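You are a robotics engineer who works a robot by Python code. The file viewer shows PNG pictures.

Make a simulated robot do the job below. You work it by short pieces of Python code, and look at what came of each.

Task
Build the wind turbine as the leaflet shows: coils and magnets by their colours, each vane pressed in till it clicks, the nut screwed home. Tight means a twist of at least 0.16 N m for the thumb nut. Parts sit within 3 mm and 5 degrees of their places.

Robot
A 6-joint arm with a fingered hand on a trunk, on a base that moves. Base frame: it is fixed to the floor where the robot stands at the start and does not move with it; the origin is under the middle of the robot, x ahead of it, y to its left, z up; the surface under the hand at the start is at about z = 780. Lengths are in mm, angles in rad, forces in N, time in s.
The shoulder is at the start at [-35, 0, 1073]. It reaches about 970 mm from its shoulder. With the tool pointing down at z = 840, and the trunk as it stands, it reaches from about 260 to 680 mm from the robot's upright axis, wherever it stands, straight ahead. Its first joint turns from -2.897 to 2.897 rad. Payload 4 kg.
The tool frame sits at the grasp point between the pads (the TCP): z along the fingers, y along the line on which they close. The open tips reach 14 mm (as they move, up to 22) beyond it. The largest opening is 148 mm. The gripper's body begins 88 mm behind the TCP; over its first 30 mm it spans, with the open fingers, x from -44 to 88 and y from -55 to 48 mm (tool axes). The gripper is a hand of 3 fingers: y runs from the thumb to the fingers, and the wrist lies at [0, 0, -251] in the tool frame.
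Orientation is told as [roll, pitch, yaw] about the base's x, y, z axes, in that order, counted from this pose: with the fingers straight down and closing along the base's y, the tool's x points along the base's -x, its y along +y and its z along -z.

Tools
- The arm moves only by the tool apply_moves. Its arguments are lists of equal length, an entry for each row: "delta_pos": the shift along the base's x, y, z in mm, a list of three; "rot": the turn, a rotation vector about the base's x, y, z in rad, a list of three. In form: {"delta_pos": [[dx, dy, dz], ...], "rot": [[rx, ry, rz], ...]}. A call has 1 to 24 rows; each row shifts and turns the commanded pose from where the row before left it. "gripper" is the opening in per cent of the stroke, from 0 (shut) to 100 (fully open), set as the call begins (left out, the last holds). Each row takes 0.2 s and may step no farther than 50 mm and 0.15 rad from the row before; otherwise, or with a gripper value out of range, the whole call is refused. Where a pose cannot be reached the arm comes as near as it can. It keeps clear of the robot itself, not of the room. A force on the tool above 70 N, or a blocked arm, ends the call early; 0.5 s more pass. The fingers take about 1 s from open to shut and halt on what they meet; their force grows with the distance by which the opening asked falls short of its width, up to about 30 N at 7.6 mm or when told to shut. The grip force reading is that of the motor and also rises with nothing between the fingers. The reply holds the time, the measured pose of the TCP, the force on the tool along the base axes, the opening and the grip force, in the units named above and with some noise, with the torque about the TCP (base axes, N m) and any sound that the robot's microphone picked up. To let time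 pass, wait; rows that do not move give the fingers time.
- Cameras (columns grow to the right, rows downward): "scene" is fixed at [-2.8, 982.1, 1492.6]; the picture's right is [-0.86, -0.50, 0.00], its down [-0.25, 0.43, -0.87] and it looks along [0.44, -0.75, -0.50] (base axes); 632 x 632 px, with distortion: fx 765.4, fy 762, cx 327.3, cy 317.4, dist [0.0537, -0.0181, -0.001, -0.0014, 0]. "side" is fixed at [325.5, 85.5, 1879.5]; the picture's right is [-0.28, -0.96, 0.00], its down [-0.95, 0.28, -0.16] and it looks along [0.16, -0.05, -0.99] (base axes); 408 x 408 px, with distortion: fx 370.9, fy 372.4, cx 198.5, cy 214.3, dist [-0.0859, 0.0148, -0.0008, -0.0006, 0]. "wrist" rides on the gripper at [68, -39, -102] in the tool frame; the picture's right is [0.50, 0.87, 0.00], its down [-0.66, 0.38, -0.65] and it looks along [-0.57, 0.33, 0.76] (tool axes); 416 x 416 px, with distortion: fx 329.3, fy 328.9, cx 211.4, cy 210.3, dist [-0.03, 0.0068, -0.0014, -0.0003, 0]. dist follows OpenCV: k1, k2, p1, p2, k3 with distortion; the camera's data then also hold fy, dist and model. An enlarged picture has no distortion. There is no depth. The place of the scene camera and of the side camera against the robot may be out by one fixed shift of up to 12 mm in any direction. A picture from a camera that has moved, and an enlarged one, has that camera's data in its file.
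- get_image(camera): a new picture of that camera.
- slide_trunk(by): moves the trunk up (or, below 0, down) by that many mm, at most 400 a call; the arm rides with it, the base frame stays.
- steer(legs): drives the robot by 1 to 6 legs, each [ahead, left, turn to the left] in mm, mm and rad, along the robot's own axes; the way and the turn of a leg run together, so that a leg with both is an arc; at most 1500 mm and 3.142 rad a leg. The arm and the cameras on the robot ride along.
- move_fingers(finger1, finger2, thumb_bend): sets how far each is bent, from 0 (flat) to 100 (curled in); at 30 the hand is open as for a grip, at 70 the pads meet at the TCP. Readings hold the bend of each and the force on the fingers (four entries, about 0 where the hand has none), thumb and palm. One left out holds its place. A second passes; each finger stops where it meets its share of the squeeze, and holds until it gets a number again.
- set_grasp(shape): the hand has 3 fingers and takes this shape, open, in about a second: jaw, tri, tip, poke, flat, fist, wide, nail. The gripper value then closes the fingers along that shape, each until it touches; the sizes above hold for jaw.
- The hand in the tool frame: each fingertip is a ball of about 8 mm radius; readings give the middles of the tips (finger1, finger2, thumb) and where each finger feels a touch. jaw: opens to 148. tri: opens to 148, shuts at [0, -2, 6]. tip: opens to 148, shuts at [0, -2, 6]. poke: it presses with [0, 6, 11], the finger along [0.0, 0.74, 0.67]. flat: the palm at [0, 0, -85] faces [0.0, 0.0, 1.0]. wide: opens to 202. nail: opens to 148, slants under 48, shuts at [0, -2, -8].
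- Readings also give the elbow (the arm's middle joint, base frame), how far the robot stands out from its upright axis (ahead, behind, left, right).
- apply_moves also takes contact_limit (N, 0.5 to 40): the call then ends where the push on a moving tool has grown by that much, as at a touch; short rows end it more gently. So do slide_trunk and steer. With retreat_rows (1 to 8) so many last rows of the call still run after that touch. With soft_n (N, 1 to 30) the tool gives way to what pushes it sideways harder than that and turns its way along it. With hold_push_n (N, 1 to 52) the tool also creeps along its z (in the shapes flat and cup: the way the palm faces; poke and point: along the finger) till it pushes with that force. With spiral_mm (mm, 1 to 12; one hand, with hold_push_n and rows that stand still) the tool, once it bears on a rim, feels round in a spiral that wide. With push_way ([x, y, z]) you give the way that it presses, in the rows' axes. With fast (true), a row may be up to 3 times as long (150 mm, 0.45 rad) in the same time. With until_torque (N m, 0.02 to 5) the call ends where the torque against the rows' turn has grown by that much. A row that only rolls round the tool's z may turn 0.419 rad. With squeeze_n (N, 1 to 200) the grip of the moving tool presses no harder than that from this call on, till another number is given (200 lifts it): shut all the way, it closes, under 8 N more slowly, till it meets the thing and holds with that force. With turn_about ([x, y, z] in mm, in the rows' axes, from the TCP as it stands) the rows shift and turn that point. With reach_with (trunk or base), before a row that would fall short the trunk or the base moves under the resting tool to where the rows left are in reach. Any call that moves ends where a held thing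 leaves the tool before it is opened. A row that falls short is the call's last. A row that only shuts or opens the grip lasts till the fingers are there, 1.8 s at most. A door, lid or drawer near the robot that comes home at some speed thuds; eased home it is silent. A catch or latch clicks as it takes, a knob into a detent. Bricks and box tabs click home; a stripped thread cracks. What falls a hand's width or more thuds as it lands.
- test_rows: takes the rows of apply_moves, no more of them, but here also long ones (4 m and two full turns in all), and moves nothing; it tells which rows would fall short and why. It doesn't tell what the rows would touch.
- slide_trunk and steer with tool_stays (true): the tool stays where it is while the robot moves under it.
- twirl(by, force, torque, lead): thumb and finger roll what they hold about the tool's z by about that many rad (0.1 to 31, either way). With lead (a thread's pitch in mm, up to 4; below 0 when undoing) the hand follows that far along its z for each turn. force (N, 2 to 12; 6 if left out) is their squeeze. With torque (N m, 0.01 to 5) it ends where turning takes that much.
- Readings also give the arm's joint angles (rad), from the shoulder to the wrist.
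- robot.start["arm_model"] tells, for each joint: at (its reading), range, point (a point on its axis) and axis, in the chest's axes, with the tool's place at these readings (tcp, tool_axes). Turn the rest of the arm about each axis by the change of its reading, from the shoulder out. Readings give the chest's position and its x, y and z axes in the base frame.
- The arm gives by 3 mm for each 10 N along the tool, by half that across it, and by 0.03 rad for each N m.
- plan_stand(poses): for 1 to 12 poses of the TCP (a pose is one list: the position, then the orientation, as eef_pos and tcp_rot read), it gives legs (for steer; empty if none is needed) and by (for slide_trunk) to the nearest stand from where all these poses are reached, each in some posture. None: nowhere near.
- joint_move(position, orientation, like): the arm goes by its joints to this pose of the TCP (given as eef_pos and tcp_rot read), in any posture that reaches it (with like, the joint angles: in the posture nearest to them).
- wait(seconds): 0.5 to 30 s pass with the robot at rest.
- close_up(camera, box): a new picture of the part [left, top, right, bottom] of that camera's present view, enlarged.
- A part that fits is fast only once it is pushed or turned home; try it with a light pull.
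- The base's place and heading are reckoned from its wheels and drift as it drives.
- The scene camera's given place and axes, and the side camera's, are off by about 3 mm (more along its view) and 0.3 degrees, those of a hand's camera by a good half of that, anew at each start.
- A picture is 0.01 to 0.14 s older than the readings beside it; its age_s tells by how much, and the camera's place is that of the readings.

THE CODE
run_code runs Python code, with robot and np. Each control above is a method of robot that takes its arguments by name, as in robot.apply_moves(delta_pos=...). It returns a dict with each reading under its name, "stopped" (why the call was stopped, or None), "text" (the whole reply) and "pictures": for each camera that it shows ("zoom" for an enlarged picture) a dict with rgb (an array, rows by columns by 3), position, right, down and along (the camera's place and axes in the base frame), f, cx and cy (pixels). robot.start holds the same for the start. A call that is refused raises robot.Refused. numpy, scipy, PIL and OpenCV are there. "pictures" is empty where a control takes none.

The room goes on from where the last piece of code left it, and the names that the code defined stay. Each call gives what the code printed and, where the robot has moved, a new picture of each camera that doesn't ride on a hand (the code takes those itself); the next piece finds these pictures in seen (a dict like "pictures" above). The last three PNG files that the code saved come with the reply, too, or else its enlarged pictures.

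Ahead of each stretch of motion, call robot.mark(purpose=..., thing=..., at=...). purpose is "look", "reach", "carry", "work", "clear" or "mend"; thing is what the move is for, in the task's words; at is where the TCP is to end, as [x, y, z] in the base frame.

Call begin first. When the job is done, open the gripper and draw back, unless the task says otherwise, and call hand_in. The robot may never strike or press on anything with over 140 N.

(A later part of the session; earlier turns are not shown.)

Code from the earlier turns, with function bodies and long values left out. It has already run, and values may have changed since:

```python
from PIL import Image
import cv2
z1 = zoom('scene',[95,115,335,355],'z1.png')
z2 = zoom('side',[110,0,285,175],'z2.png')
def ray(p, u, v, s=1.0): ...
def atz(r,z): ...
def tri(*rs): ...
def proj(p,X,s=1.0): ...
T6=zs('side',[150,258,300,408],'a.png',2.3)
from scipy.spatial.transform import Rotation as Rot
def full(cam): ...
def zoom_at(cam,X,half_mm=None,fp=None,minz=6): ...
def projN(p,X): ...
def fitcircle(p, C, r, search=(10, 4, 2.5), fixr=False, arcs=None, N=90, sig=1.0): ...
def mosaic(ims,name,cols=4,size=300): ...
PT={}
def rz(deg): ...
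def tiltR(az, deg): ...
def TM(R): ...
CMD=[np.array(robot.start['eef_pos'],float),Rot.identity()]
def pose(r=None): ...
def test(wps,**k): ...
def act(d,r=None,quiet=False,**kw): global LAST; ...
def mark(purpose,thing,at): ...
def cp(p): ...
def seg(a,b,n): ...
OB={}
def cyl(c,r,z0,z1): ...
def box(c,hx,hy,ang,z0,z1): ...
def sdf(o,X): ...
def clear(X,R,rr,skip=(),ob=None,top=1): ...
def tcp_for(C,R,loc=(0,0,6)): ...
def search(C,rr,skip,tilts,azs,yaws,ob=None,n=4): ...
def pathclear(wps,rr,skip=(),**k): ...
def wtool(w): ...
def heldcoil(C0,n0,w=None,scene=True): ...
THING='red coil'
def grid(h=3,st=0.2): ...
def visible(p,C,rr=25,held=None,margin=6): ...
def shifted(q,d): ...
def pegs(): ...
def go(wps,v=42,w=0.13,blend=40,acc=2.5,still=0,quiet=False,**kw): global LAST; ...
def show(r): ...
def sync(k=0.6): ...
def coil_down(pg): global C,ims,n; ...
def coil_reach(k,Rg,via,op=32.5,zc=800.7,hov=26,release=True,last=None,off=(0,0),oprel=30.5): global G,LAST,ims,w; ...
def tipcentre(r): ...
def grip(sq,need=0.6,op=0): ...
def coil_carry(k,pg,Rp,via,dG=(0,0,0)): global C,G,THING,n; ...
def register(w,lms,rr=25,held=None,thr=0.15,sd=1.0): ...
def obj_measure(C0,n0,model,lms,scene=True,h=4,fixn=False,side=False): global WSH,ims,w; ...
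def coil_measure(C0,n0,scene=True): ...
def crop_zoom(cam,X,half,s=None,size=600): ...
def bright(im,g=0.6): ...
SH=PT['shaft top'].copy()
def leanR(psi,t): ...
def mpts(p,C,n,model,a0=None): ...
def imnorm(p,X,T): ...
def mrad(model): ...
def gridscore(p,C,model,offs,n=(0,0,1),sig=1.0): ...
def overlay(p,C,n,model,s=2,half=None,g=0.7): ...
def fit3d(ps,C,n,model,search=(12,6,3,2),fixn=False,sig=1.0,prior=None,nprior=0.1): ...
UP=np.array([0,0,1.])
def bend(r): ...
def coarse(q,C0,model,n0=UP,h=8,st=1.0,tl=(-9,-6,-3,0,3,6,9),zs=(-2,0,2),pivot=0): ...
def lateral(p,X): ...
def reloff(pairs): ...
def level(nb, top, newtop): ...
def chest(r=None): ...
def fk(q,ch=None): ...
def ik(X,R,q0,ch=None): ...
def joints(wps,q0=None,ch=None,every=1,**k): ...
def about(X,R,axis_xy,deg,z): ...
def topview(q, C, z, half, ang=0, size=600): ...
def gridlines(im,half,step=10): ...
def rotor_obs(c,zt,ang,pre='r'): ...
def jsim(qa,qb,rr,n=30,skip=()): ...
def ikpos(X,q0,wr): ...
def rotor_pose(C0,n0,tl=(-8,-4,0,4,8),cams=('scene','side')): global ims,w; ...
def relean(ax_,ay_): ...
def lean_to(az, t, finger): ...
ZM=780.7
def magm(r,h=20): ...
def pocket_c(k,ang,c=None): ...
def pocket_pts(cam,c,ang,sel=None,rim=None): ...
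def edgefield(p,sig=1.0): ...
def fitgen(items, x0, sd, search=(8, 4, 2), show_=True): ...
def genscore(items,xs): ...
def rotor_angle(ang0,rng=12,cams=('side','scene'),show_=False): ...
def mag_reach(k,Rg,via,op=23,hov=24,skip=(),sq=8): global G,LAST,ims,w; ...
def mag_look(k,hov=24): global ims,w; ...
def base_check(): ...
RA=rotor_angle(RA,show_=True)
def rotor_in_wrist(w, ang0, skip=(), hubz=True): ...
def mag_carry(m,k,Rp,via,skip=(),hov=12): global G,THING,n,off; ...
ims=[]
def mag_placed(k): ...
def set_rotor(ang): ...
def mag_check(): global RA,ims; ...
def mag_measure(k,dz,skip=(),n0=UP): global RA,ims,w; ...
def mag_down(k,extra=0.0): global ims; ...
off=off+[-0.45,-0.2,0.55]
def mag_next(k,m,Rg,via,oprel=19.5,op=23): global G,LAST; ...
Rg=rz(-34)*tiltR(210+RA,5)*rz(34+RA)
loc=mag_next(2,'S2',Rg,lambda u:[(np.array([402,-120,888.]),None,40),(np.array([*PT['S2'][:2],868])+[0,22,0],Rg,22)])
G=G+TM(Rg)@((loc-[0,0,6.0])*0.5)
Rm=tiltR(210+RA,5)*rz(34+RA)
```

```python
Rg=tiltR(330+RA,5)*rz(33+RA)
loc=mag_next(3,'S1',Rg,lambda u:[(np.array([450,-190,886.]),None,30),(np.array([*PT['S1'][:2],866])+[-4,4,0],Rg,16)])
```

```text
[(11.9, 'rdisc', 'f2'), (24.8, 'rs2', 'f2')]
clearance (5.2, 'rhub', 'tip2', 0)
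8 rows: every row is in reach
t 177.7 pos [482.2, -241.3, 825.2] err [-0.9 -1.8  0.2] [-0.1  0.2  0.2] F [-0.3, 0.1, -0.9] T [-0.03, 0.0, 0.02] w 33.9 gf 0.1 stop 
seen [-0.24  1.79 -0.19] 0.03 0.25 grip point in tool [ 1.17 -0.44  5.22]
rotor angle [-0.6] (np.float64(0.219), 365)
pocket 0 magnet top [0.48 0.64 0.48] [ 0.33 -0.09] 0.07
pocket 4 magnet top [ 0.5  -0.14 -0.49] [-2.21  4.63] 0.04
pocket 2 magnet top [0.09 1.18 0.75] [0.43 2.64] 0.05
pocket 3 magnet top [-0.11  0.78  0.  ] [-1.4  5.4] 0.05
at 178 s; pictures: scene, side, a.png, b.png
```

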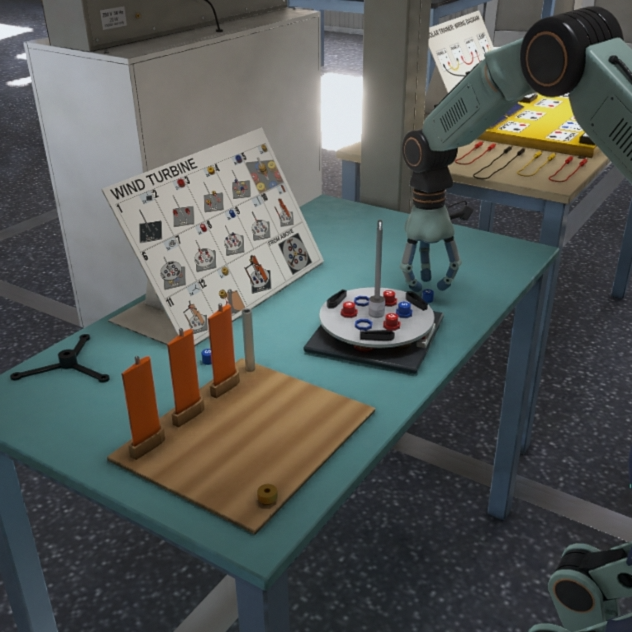

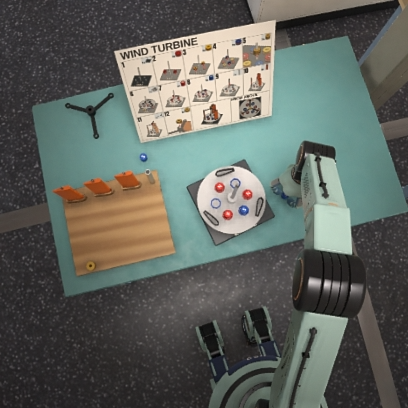

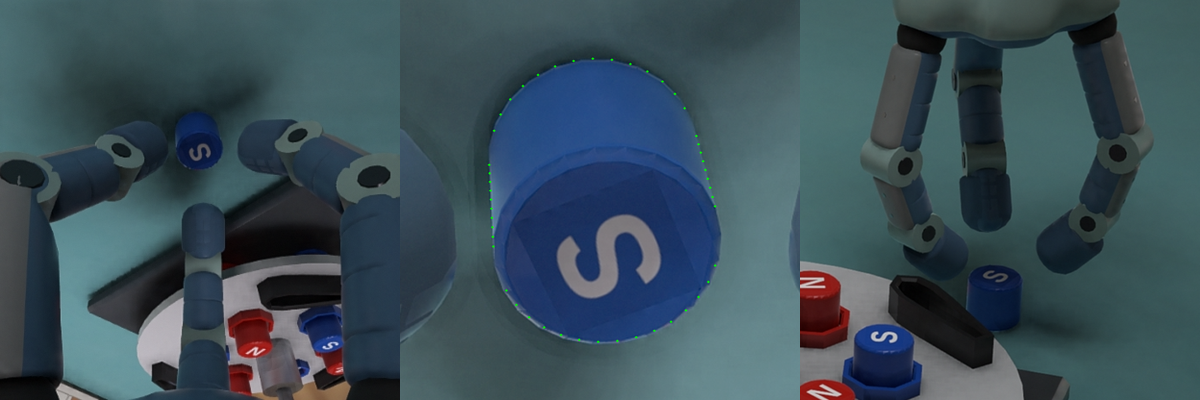

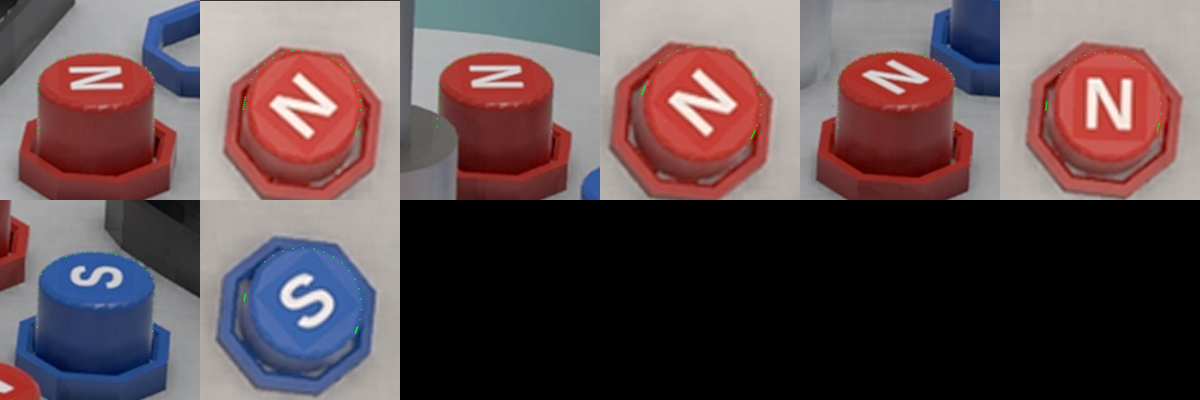

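```python
G=G+TM(Rg)@((loc-[0,0,6.0])*0.5)
Rm=tiltR(330+RA,5)*rz(34+RA)
mag_carry('S1',5,Rm,lambda G,H:[(G+[0,0,70],None,24),(H+[36,-60,30],Rm,35),(H+[14,-9,20],Rm,10)])
```

```text
clearance (6.5, 'shaft', 'body', 8)
9 rows: every row is in reach
at the pocket [(4.5, 'rhub', 'tip1'), (5.1, 'm0', 'tip2'), (5.5, 'm4', 'tip1')]
t 179.1 pos [482.7, -241.0, 802.3] err [-0.1 -1.   0.9] [-0.2  0.2  0.2] F [0.9, -0.2, -0.3] T [-0.01, 0.02, 0.02] w 33.9 gf 0.0 stop 
grip t 180.2 w 18.4 gf 8.5 [[13.6, 8.6, 5.9], [-16.1, 9.1, 6.8], [-0.3, -16.0, 5.8]] [5.6, 5.3, 0.1, 0.0, 5.5, 0.0] (array([-1.38,  0.84]), np.float64(16.87492310851869))
t 182.6 pos [550.7, -101.9, 856.9] err [-0.3 -1.6  0.3] [ 0.   0.3 -0.3] F [1.1, -0.3, 0.0] T [0.02, -0.01, -0.01] w 17.8 gf 7.7 stop 
[[13.6, 8.6, 5.9], [-15.1, 8.6, 5.0], [-0.3, -16.0, 5.8]] [6.9, 6.6, 0.0, 0.0, 7.1, 0.1] (array([-0.75,  0.48]), np.float64(16.487442994256643))
rotor angle [-0.68] (np.float64(0.185), 300)
rotor in wrist view [-1.42  0.79 -1.39 -0.42] (np.float64(0.052), 248)
along the wrist ray by the scene view 1.6 0.12 0.05
magnet tilt [ 1.19 -2.25] 0.02 0.24 bottom over pocket floor [ 0.46  0.45 12.38] in tool [-0.42 -0.51  5.15]
at 183 s; pictures: scene, side, a.png
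```

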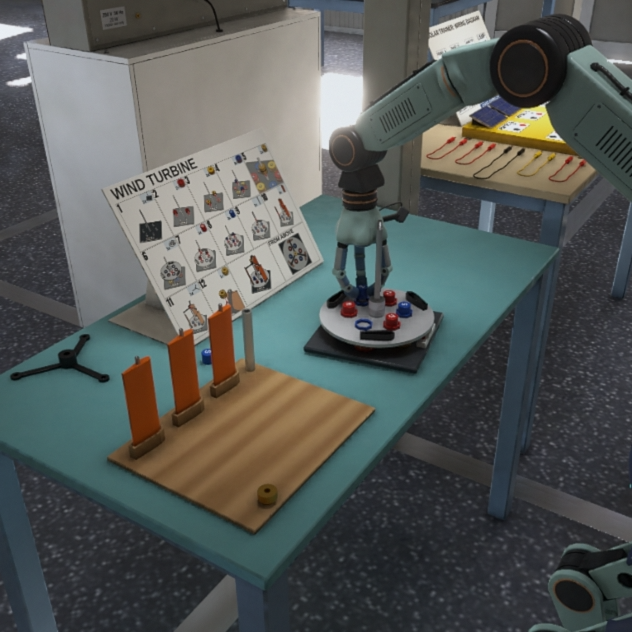

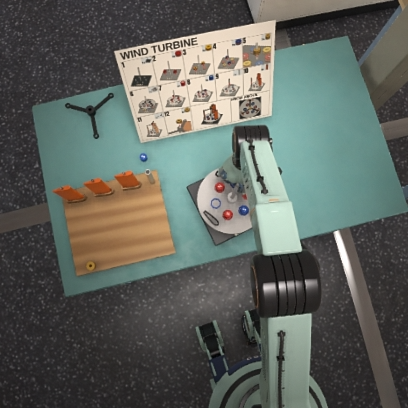

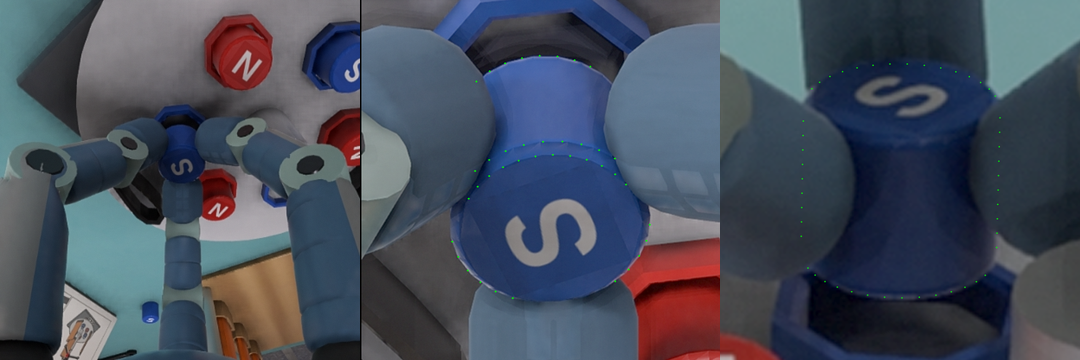

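```python
mag_down(5,extra=-0.4)
z1['cam']='scene'; z2['cam']='side'
LF={}
for k,a,b in [('bl',(261,600),(75,333)),('br',(601,385),(371,272)),('tl',(21,196),(13,123)),('tr',(439,37),(384,50))]:
    LF[k],e=tri(ray(cp(z1),*a),ray(cp(z2),*b)); print(k,LF[k],e)
```

```text
t 184.1 pos [549.3, -101.8, 845.3] err [-1.1 -1.1  0.7] [ 0.   0.3 -0.3] F [0.1, 0.0, 0.8] T [0.04, 0.02, 0.01] w 17.8 gf 8.2 stop 
[6.6, 6.9, 0.0, 0.0, 7.6, 0.0] left to go 0.0
bl [755.29 134.18 803.45] [5.94 5.94]
br [ 739.22 -281.46  784.26] [1.33 1.33]
tl [ 915.68  127.86 1044.94] [0.32 0.32]
tr [ 888.62 -291.92 1042.38] [0.83 0.83]
at 184 s; pictures: scene, side, b.png
```

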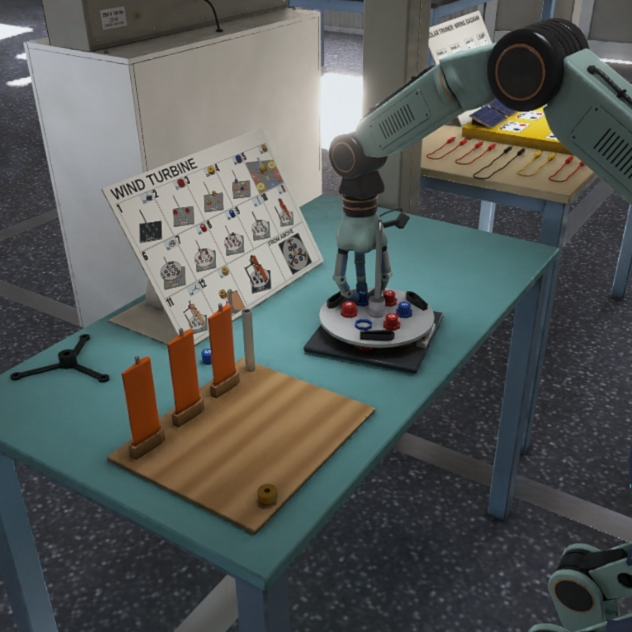

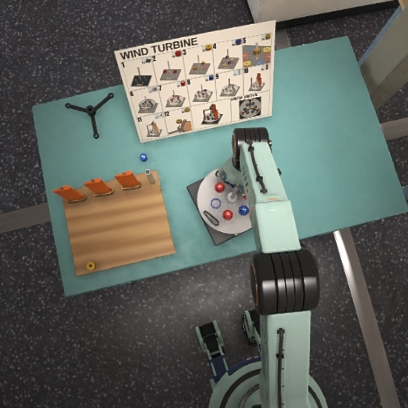

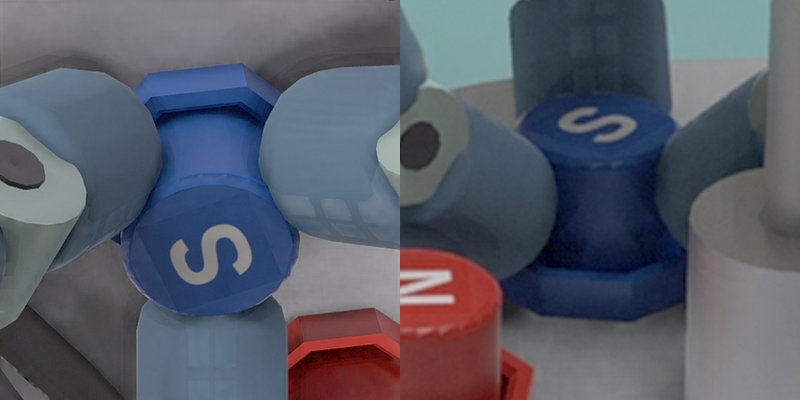

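```python
def P6(X,R=None): return [*map(float,X),*map(float,(R or Rot.identity()).as_euler('xyz'))]
ps=[P6([715,141,800]),P6([634,134,890]),P6([510,-75,1120]),P6([645,363,985]),P6([592,-75,985]),P6([469,-146,940]),P6([469,-4,940])]
print(robot.plan_stand(poses=ps)['text'])
print(robot.plan_stand(poses=ps+[P6([439,372,800])])['text'])
for t in (0,5,10,15):
    print(t,robot.plan_stand(poses=[P6([911,264,800],tiltR(190,t)),P6([510,-75,1030]),P6([439,372,800])])['text'].replace('\n',' '), '|',robot.plan_stand(poses=[P6([911,264,800],tiltR(190,t))])['text'].replace('\n',' '))
for z in (700,780,860,900): print(z,atz(ray(cp(T6),690,598,2.3),z))
print(atz(ray(cp(T6),350,392,2.3),380),atz(ray(cp(T6),655,303,2.3),380))
cpos,cR=chest(robot.start)
for b in [(150,50),(170,60),(200,100),(225,150),(240,200)]:
    ch=(cpos+[*b,0],cR); out=[]
    for X,R in [([715,141,800],rz(-60)),([645,363,985],rz(0)),([510,-75,1120],rz(0)),([469,-4,940],rz(0)),([911,264,800],rz(0)),([911,264,850],tiltR(190,8)),([439,372,800],rz(0))]:
        az=-np.arctan2(X[1]-b[1],X[0]-b[0]); q,e=ik(np.array(X,float),R,[az,.5,0,1.5,0,1,-1.5],ch); out.append((round(q[3],2),round(q[5],2),round(e)))
    print(b,[tuple(map(float,o)) for o in out])
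```

```text
legs: [[225.0, 75.0, 0.0]]
by: 0.0
legs: [[225.0, 75.0, 0.0]]
by: 0.0
0 legs: None by: None | legs: [[675.0, 675.0, 0.0]] by: 0.0
5 legs: [[300.0, 0.0, 0.0]] by: -100.0 | legs: [[675.0, 675.0, 0.0]] by: 0.0
10 legs: [[300.0, 0.0, 0.0]] by: -100.0 | legs: [[300.0, 75.0, 0.0]] by: -100.0
15 legs: [[300.0, 0.0, 0.0]] by: -100.0 | legs: [[300.0, 75.0, 0.0]] by: -100.0
700 [ 37.64 -41.21 700.  ]
780 [ 57.19 -33.16 780.  ]
860 [ 76.73 -25.1  860.  ]
900 [ 86.5  -21.07 900.  ]
[142.04  99.74 380.  ] [ 140.75 -107.35  380.  ]
(150, 50) [(1.37, 0.82, 0.0), (1.2, 1.21, 0.0), (1.79, 1.26, 0.0), (2.26, 0.69, 0.0), (0.21, 1.27, 77.0), (0.21, 1.24, 51.0), (1.99, 0.49, 0.0)]
(170, 60) [(1.47, 0.77, 0.0), (1.32, 1.15, 0.0), (1.84, 1.25, 0.0), (2.32, 0.68, 0.0), (0.21, 1.3, 60.0), (0.21, 1.28, 34.0), (2.06, 0.45, 0.0)]
(200, 100) [(1.62, 0.68, 0.0), (1.54, 1.06, 0.0), (1.87, 1.25, 0.0), (2.37, 0.66, 0.0), (0.21, 1.37, 31.0), (0.21, 1.35, 4.0), (2.23, 0.35, 0.0)]
(225, 150) [(1.73, 0.62, 0.0), (1.72, 0.99, 0.0), (1.86, 1.25, 0.0), (2.38, 0.66, 0.0), (0.21, 1.42, 4.0), (0.78, 1.06, 0.0), (2.4, 0.25, 0.0)]
(240, 200) [(1.78, 0.6, 0.0), (1.84, 0.94, 0.0), (1.8, 1.26, 0.0), (2.34, 0.68, 0.0), (0.62, 1.22, 0.0), (0.96, 0.97, 0.0), (2.53, 0.17, 0.0)]
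at 184 s; pictures: scene, side
```

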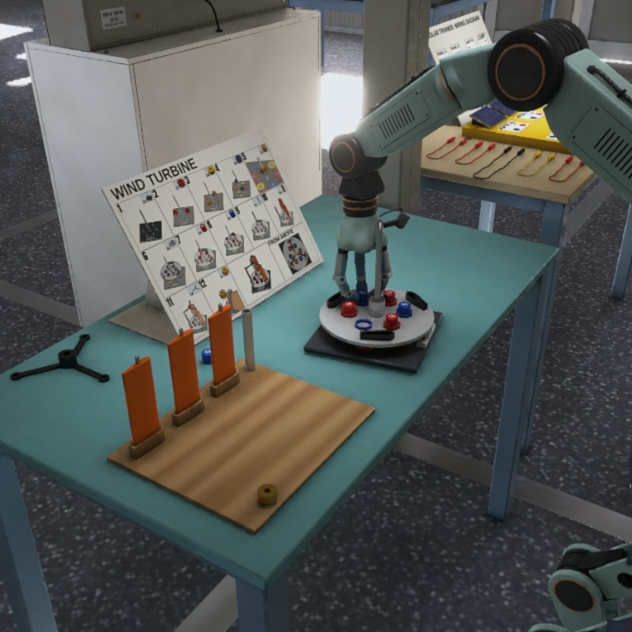

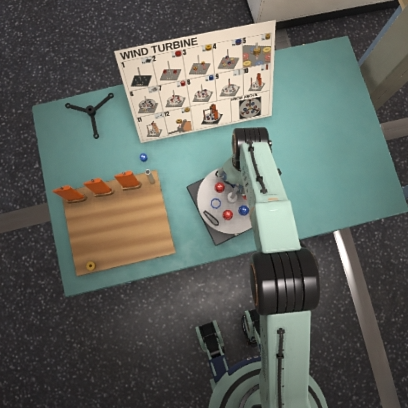

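```python
LF['bl']=LF['br']+LF['tl']-LF['tr']
_sdf=sdf
def sdf(o,X):
    if o[0]!='l': return _sdf(o,X)
    O,a,b,nn,La,Lb=o[1:]; d=X-O; q=np.c_[np.abs(d@a-La/2)-La/2,np.abs(d@b-Lb/2)-Lb/2,np.abs(d@nn+3)-3]
    return np.linalg.norm(np.maximum(q,0),axis=1)+np.minimum(q.max(1),0)
a=LF['bl']-LF['br']; b=LF['tr']-LF['br']; La=np.linalg.norm(a); Lb=np.linalg.norm(b); a/=La; b/=Lb; nn=np.cross(b,a); nn*=np.sign(nn[2])
OB['leaf']=('l',LF['br'],a,b,nn,La,Lb); OB['leafbase']=box((870,-72),105,215,-3.7,780,787)
for dy in range(-60,121,15):
    R=rz(dy)*tiltR(90,5)*rz(-85); print(dy,clear(tcp_for([*PT['S3'][:2],ZM+14.3],R),R,25,['S3'],top=2))
X=CMD[0]; u=np.r_[(X-SH)[:2]/np.linalg.norm((X-SH)[:2]),0]
wp=[(X+[0,0,26]+1.0*u,None,6),(X+36*u+[0,0,42],None,18),(np.array([635,-90,890.]),None,30),(np.array([660,-15,890.]),rz(-10))]
if pathclear(wp,23,skip=['rp5','rdisc'])>1 and test(wp):
    mark('clear',THING,wp[1][0]); act([[0,0,0]],gripper=19.5,quiet=True); mag_placed(5)
    mark('reach','blue magnet',[*PT['S3'][:2],801]); go(wp)
    print(clear(*CMD,23,top=3))
    LAST=r=robot.steer(legs=[[240,175,0]],tool_stays=True); print(r['text'])
```

```text
-60 [(8.6, 'leaf', 'f1'), (19.5, 'leafbase', 'f1')]
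-45 [(17.7, 'leaf', 'f1'), (22.0, 'V1', 'f3')]
-30 [(13.6, 'V1', 'f3'), (25.8, 'V1h', 'f3')]
-15 [(10.3, 'V1', 'f3'), (16.1, 'tube', 'f3')]
0 [(5.5, 'V1', 'cam'), (7.4, 'tube', 'f3')]
15 [(-12.5, 'V1', 'cam'), (-4.5, 'V1p', 'cam')]
30 [(-19.2, 'V1', 'cam'), (-11.1, 'V1p', 'cam')]
45 [(-11.2, 'V1', 'cam'), (6.2, 'tube', 'cam')]
60 [(-10.2, 'tube', 'cam'), (10.1, 'V1', 'cam')]
75 [(-3.3, 'tube', 'cam'), (14.8, 'V1', 'f1')]
90 [(7.3, 'V1', 'f1'), (16.1, 'V1h', 'f1')]
105 [(8.6, 'tube', 'f1'), (9.3, 'V1', 'f1')]
120 [(2.8, 'tube', 'f1'), (22.7, 'V1', 'f1')]
clearance (3.6, 'm4', 'tip1', 0)
12 rows: every row is in reach
t 187.7 pos [658.5, -14.9, 890.6] err [-1.5  0.1  0.6] [ 0.3 -0.2 -0. ] F [0.2, 0.3, 0.0] T [-0.05, 0.03, -0.02] w 28.2 gf 0.1 stop 
[(55.3, 'shaft', 'cam'), (64.2, 'rs0', 'tip3'), (69.7, 'rdisc', 'tip3')]
time_s: 194.2
eef_pos: [660.4, -12.0, 889.7]
tcp_rot: [0.003, -0.003, -0.171]
wrist_force: [0.5, 0.6, 0.7]
torque: [-0.02, 0.04, 0.02]
gripper_width: 28.2
gripper_force: 0.1
shape: jaw
bend: [62.0, 62.0, 62.0]
finger forces: [0.1, 0.0, 0.0, 0.1, 0.0, 0.1]
fingertips: [[18.9, 10.9, 6.3], [-20.0, 10.9, 5.6], [0.4, -21.7, 5.7]]
joint angles: [0.414, 0.405, 0.0, 1.841, 0.106, 0.744, -1.883]
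elbow: [426.5, 107.4, 1370.4]
trunk travel left (down, up): [-225.0, 92.0]
robot x, y, heading: [240.3, 175.5, 0.005]
stands out: [483.0, 302.0, 354.0, 260.0]
chest position: [177.4, 176.1, 1078.9]
chest axes: [[0.9856, 0.003, -0.1689], [-0.0031, 1.0, -0.0001], [0.1689, 0.0007, 0.9856]]
at 194 s; pictures: scene, side
```

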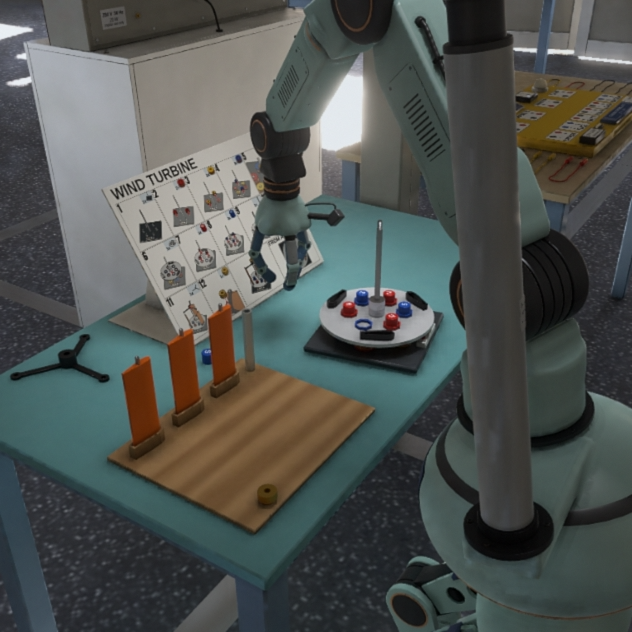

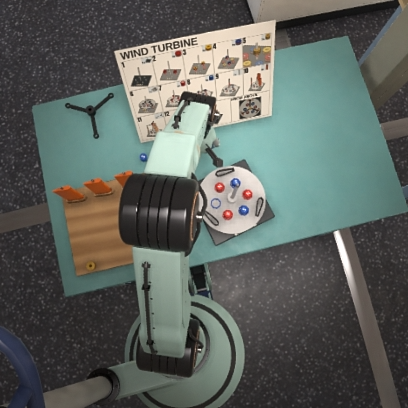

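```python
STAND=1; sync(1.0)
w=full('wrist'); wc=cp(w); im=cv2.resize(w['rgb'],(936,936),interpolation=cv2.INTER_CUBIC)
for k,X in [('S3',PT['S3']),('bl',LF['bl']),('br',LF['br'])]:
    u=proj(wc,X,2.25); print(k,u); cv2.circle(im,(int(u[0]),int(u[1])),4,(0,255,0),-1)
Image.fromarray(im).save('a.png')
# the fingers as the scene camera sees them
qs=crop_zoom('scene',CMD[0]+[0,0,20],70,size=800); im=bright(qs['rgb'],.8); X,R=pose()
for t in LAST['fingertips']:
    u=projN(qs,(X+TM(R)@t)[None])[0]; cv2.circle(im,(int(u[0]),int(u[1])),int(9*800/140),(0,255,0),1)
Image.fromarray(im).save('b.png')
mag_check(); mosaic(ims,'c.png',cols=6,size=200); Image.fromarray(im).save('b.png')
```

```text
S3 [824.81 506.69]
bl [727.79 566.49]
br [-569.17  135.48]
rotor angle [-0.57] (np.float64(0.219), 350)
pocket 0 magnet top [0.51 0.67 0.36] [0.25 0.71] 0.05
pocket 4 magnet top [ 0.37 -0.14 -0.54] [-2.99  4.82] 0.04
pocket 2 magnet top [0.15 1.02 0.79] [0.27 1.53] 0.04
pocket 3 magnet top [-0.12  0.9   0.02] [-1.49  5.63] 0.05
pocket 5 magnet top [ 0.41 -0.21 -0.45] [-3.17  4.28] 0.05
at 194 s; pictures: a.png, c.png, b.png
```

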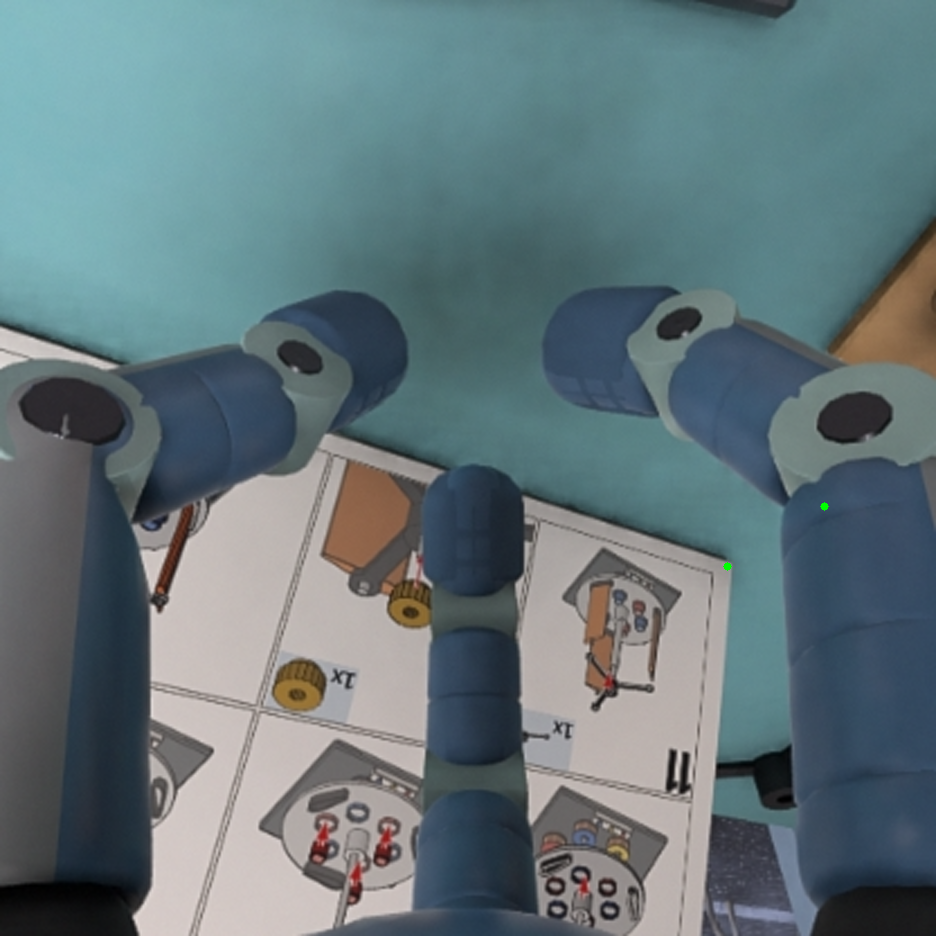

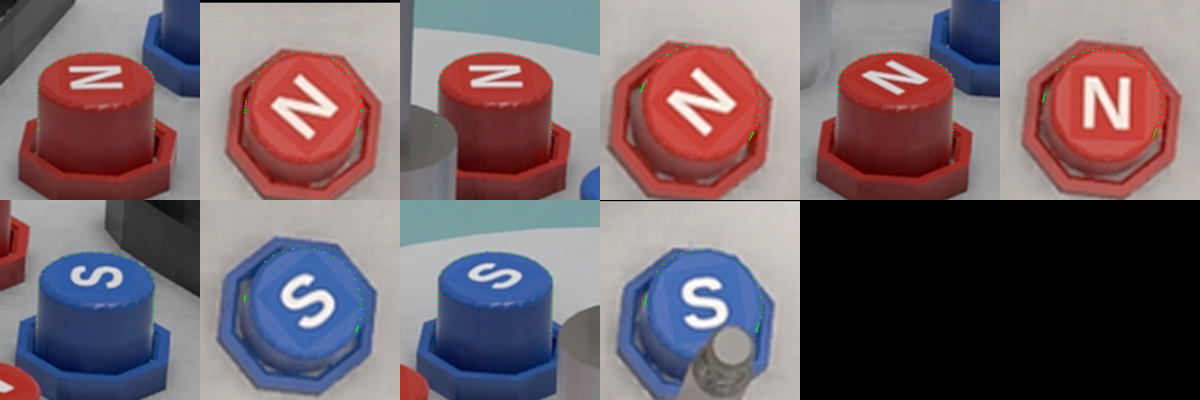

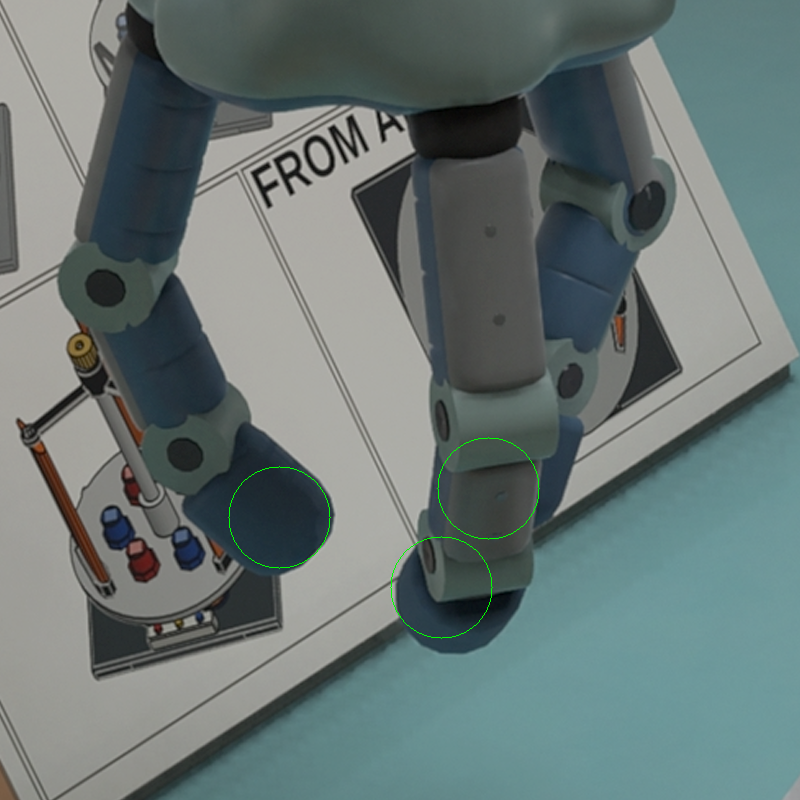

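```python
Rm=tiltR(90+RA,5)*rz(-85+RA); Rg=rz(-36)*Rm
loc=mag_reach('S3',Rg,[(np.array([700,50,885.]),rz(20)*Rg,40),(np.array([*PT['S3'][:2],865])+[-1,-12,0],Rg,16)],hov=26)
```

```text
[715.22 141.98 800.68] [(16.9, 'V1', 'f3'), (22.9, 'leaf', 'tip1')]
clearance (14.1, 'S3', 'tip1', 18)
19 rows: every row is in reach
t 198.3 pos [715.6, 141.5, 827.1] err [ 0.4 -0.5  0.4] [0.  0.3 0.1] F [-0.6, 0.1, -0.2] T [0.0, -0.01, 0.0] w 34.1 gf 0.1 stop 
seen [0.59 0.32 0.37] 0.04 0.25 grip point in tool [ 2.32 -0.14  5.86]
at 198 s; pictures: scene, side, a.png
```

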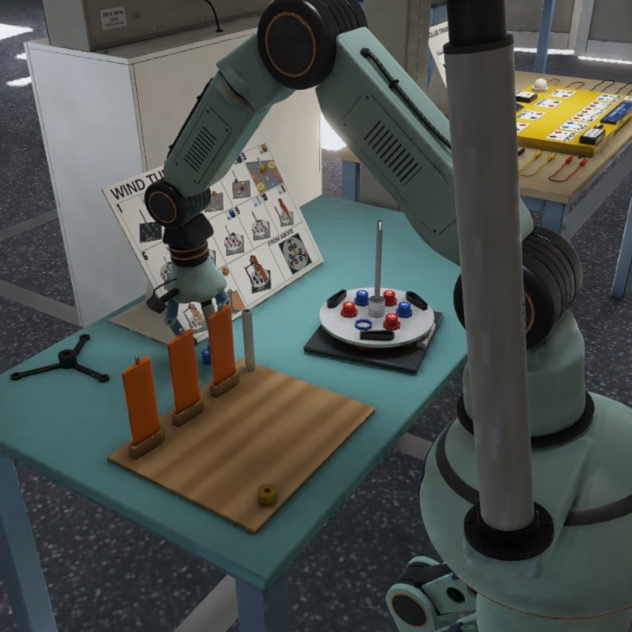

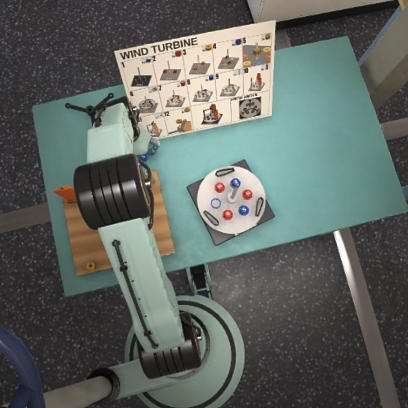

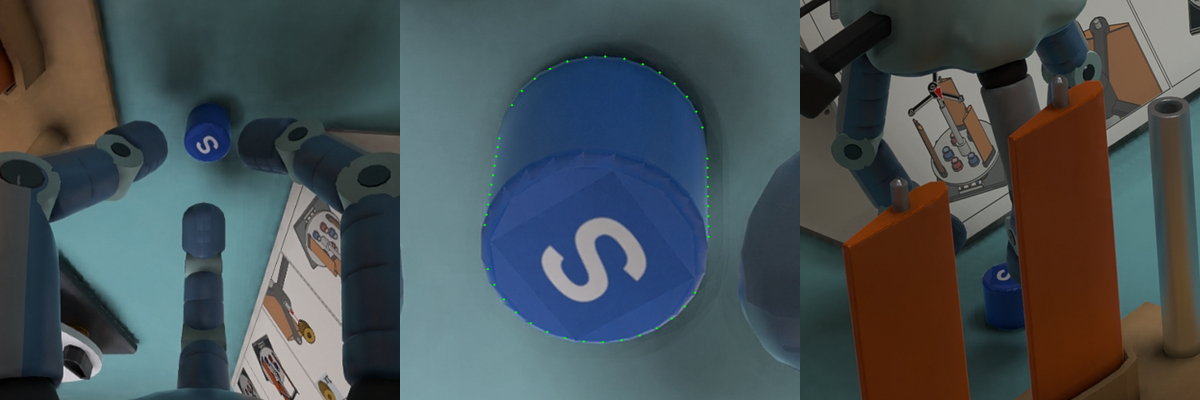

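```python
G=G+TM(Rg)@((loc-[0,0,5.7])*0.6)
mag_carry('S3',1,Rm,lambda G,H:[(G+[0,-4,66],None,24),(np.array([695,35,884.]),rz(10)*Rg,50),(H+[30,42,28],Rm,25),(H+[0,16,20],Rm,10)])
```

```text
clearance (6.9, 'shaft', 'body', 11)
12 rows: every row is in reach
at the pocket [(5.1, 'm0', 'tip2'), (5.1, 'rhub', 'tip2'), (5.8, 'rdisc', 'tip1')]
t 199.7 pos [715.7, 142.5, 800.4] err [-0.2 -0.7 -0.1] [0.  0.3 0.1] F [0.1, 0.1, -0.2] T [-0.02, -0.01, -0.02] w 34.1 gf 0.0 stop 
grip t 200.8 w 17.2 gf 6.9 [[14.6, 7.6, 5.6], [-14.8, 9.3, 6.4], [-0.4, -17.1, 6.4]] [6.0, 5.4, 0.1, 0.0, 5.9, 0.0] (array([-0.59, -0.08]), np.float64(17.02303033206619))
t 203.6 pos [508.5, -27.9, 855.6] err [-1.7 -1.8 -1. ] [-0.1  0.1 -0.1] F [0.0, -0.6, -0.5] T [-0.02, -0.01, -0.04] w 18.5 gf 5.5 stop 
[[14.0, 6.8, 5.3], [-15.4, 8.8, 5.2], [-0.4, -17.1, 6.4]] [5.5, 5.4, 0.0, 0.1, 5.6, 0.1] (array([-1.25, -0.3 ]), np.float64(16.82232865516971))
rotor angle [-0.34] (np.float64(0.191), 237)
rotor in wrist view [ 2.9  -0.25  0.46 -0.24] (np.float64(0.06), 247)
along the wrist ray by the scene view 0.1 0.13 0.11
magnet tilt [-0.92  0.92] 0.06 0.23 bottom over pocket floor [-2.14 -2.68 12.11] in tool [-0.54 -0.44  4.44]
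at 204 s; pictures: scene, side, a.png
```

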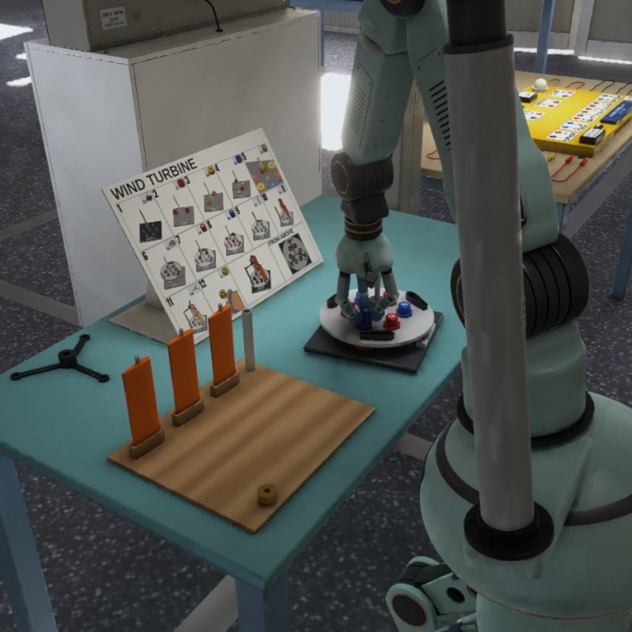

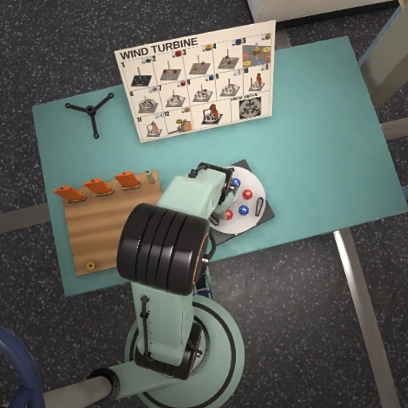

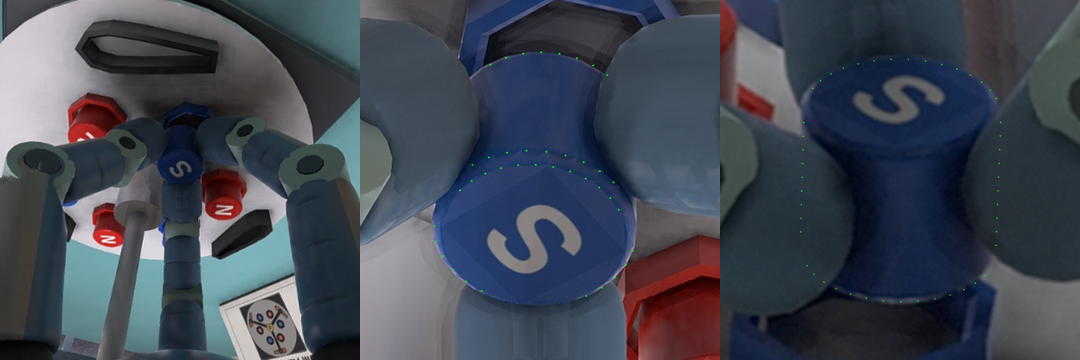

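```python
off=off+[0.25,-0.35,-0.4]
mag_down(1,extra=-0.4)
```

```text
t 204.9 pos [511.4, -22.8, 845.6] err [-0.7  0.3  0.3] [-0.2  0.1 -0.1] F [-0.5, -0.6, 0.0] T [-0.06, 0.01, 0.02] w 18.9 gf 5.5 stop 
[5.0, 5.4, 0.0, 0.0, 5.5, 0.0] left to go 0.0
at 205 s; pictures: scene, side, b.png
```

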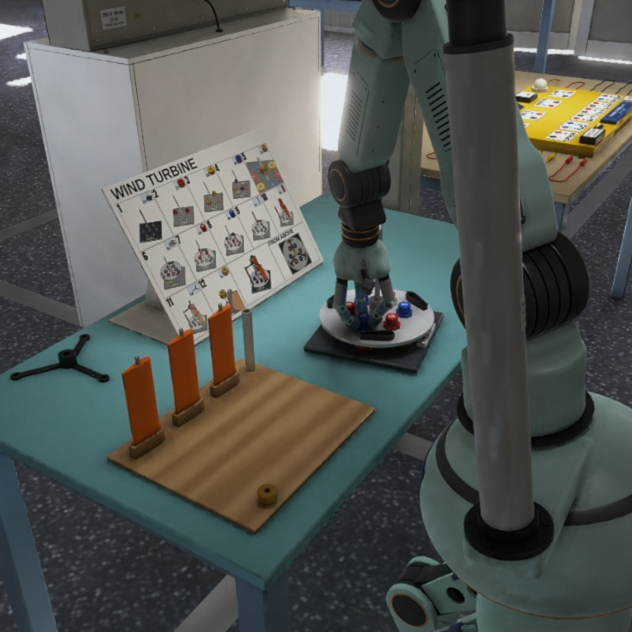

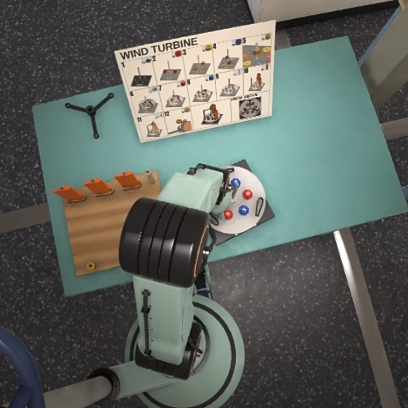

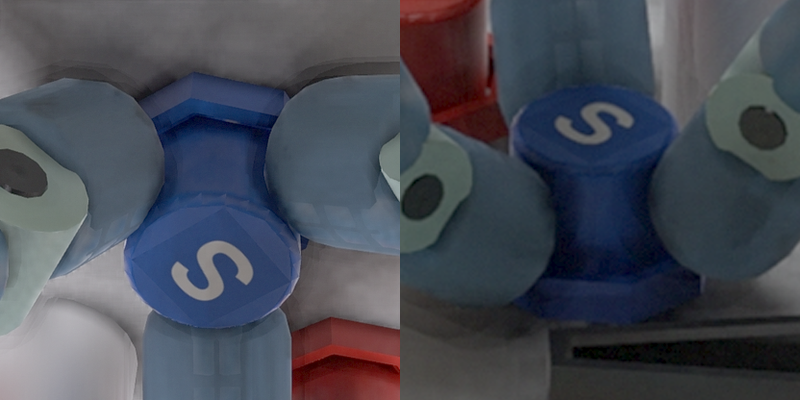

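```python
ims=[]
TT=PT['tube top'].copy()
q=cp(zoom_at('side',TT,half_mm=12)); 
for r0 in (5.5,7.6): print(fitcircle(q,TT,r0,search=(2,2)))
qs=crop_zoom('scene',TT-[0,0,55],65,size=900)
for r_ in (7.3,7.5,7.8,8):
    md=[('s',-5,-105,r_),(-110,r_,[(-60,60)]),(0,r_,[(100,260)])]; C,n,e=fit3d([qs],TT,UP,md,search=(8,4,2),prior=np.array([.5,.5,.5]),nprior=.005); print(r_,C-TT,np.degrees(n[:2]),round(e,3))
Image.fromarray(ims[1]).save('c.png')
Rg=rz(-4); G=tcp_for(TT-[0,0,11],Rg); print(clear(G,Rg,21,['tube'],top=3))
X=CMD[0]; u=np.r_[(X-SH)[:2]/np.linalg.norm((X-SH)[:2]),0]
wp=[(X+[0,0,26]+1.0*u,None,6),(X+36*u+[0,0,46],None,18),(np.array([570,70,950.]),rz(-35),40),(G+[-8,-8,60],Rg,14),(G+[0,0,26],Rg)]
if pathclear(wp,22.5,skip=['rp1','rdisc'])>1 and test(wp):
    mark('clear',THING,wp[1][0]); act([[0,0,0]],gripper=19.5,quiet=True); mag_placed(1)
    mark('reach','spacer tube',G); go(wp)
    mag_check(); 
    w=full('wrist'); ims=[w['rgb']]
    TUBE=[(0,7.5,[(100,260)]),('s',-3,-100,7.5)]
    q=cp(zoom_at('wrist',TT-[0,0,25],half_mm=45,fp=cp(w))); offs=grid(4,.25); s=gridscore(q,TT,TUBE,offs)
    C,n,e=fit3d([q],TT+offs[s.argmax()],UP,TUBE+[(0,5.5)],search=(6,3,2),fixn=True); X,M=wtool(w); loc=M.T@(C-[0,0,11-26]-X); print('seen',C-TT,round(e,2),'grip point in tool',loc)
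    ims.append(crop_zoom('scene',CMD[0],80)['rgb']); mosaic(ims,'a.png',cols=3,size=400)
```

```text
(array([633.8 , 134.57, 898.92]), np.float64(5.627353222739081), np.float64(0.030274317646198638))
(array([633.66, 134.57, 898.92]), np.float64(7.432208424086809), np.float64(0.22835136973980083))
7.3 [-0.5  -0.26  0.41] [ 0.4  -0.47] 0.033
7.5 [-0.32 -0.18  0.36] [ 0.38 -0.46] 0.038
7.8 [-0.2   0.08  0.23] [ 0.17 -0.31] 0.046
8 [ 0.14 -0.22 -0.17] [ 0.05 -0.13] 0.045
[(15.0, 'V1', 'tip1'), (38.6, 'V1p', 'body'), (72.5, 'V1h', 'tip1')]
clearance (3.6, 'm0', 'tip2', 0)
16 rows: every row is in reach
t 209.8 pos [634.4, 133.5, 918.8] err [ 0.5 -1.1 -1.1] [0.  0.  0.2] F [-0.2, -0.2, -0.5] T [0.0, -0.02, 0.03] w 28.9 gf 0.1 stop 
rotor angle [-0.51] (np.float64(0.216), 362)
pocket 0 magnet top [0.47 0.69 0.4 ] [0.29 0.71] 0.06
pocket 4 magnet top [ 0.32 -0.1  -0.57] [-2.97  5.12] 0.03
pocket 2 magnet top [-0.04  1.38  0.93] [-0.25  1.89] 0.04
pocket 3 magnet top [ 0.46 -0.54 -0.57] [-1.42  3.56] 0.05
pocket 5 magnet top [ 0.39 -0.27 -0.46] [-3.2   4.23] 0.05
pocket 1 magnet top [-0.05  0.67 -0.13] [-1.83  3.1 ] 0.05
seen [-2.53 -0.17  6.59] 0.04 grip point in tool [ 4.39 -1.32 -1.39]
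at 210 s; pictures: scene, side, c.png, b.png, a.png
```

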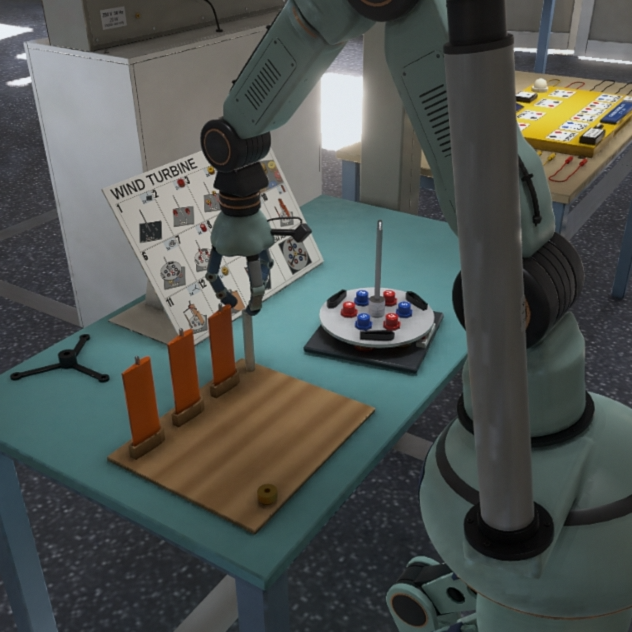

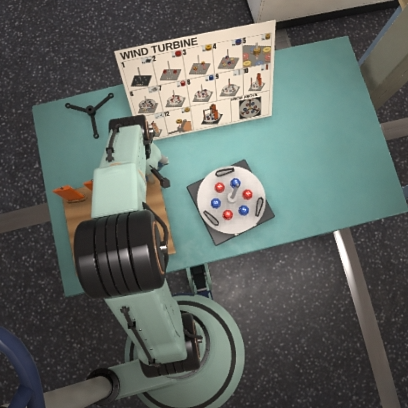

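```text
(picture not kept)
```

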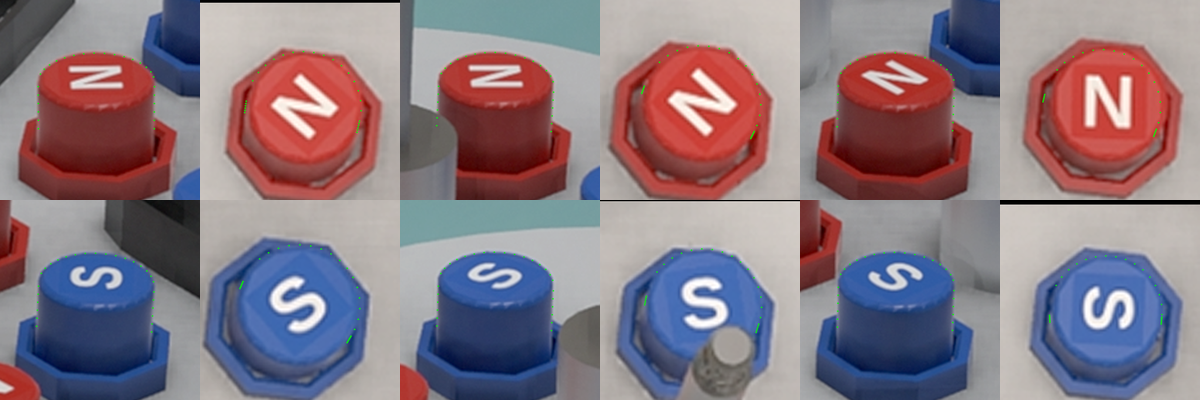

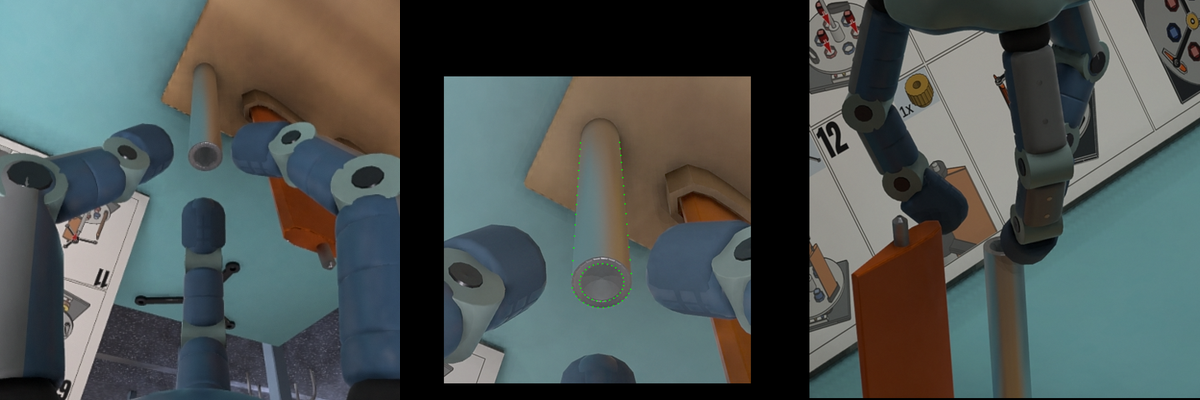

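```python
TUBE=[(-0.3,7.95,[(100,260)]),('s',-3,-104,7.95),(-110,7.95,[(-60,60)])]
ims=[]; q=cp(zoom_at('wrist',TT-[0,0,35],half_mm=50,fp=cp(w))); offs=grid(4,.25); s=gridscore(q,TT,TUBE,offs)
C,n,e=fit3d([q],TT+offs[s.argmax()],UP,TUBE,search=(6,3,2),fixn=True,prior=np.array([3,3,1])); X,M=wtool(w); loc=M.T@(C-[0,0,11-26]-X); print('seen',C-TT,round(e,2),'grip point in tool',loc)
mosaic(ims,'a.png',cols=1,size=500)
```

```text
seen [1.19 1.74 0.32] 0.0 grip point in tool [0.81 0.84 4.88]
at 210 s; pictures: a.png
```

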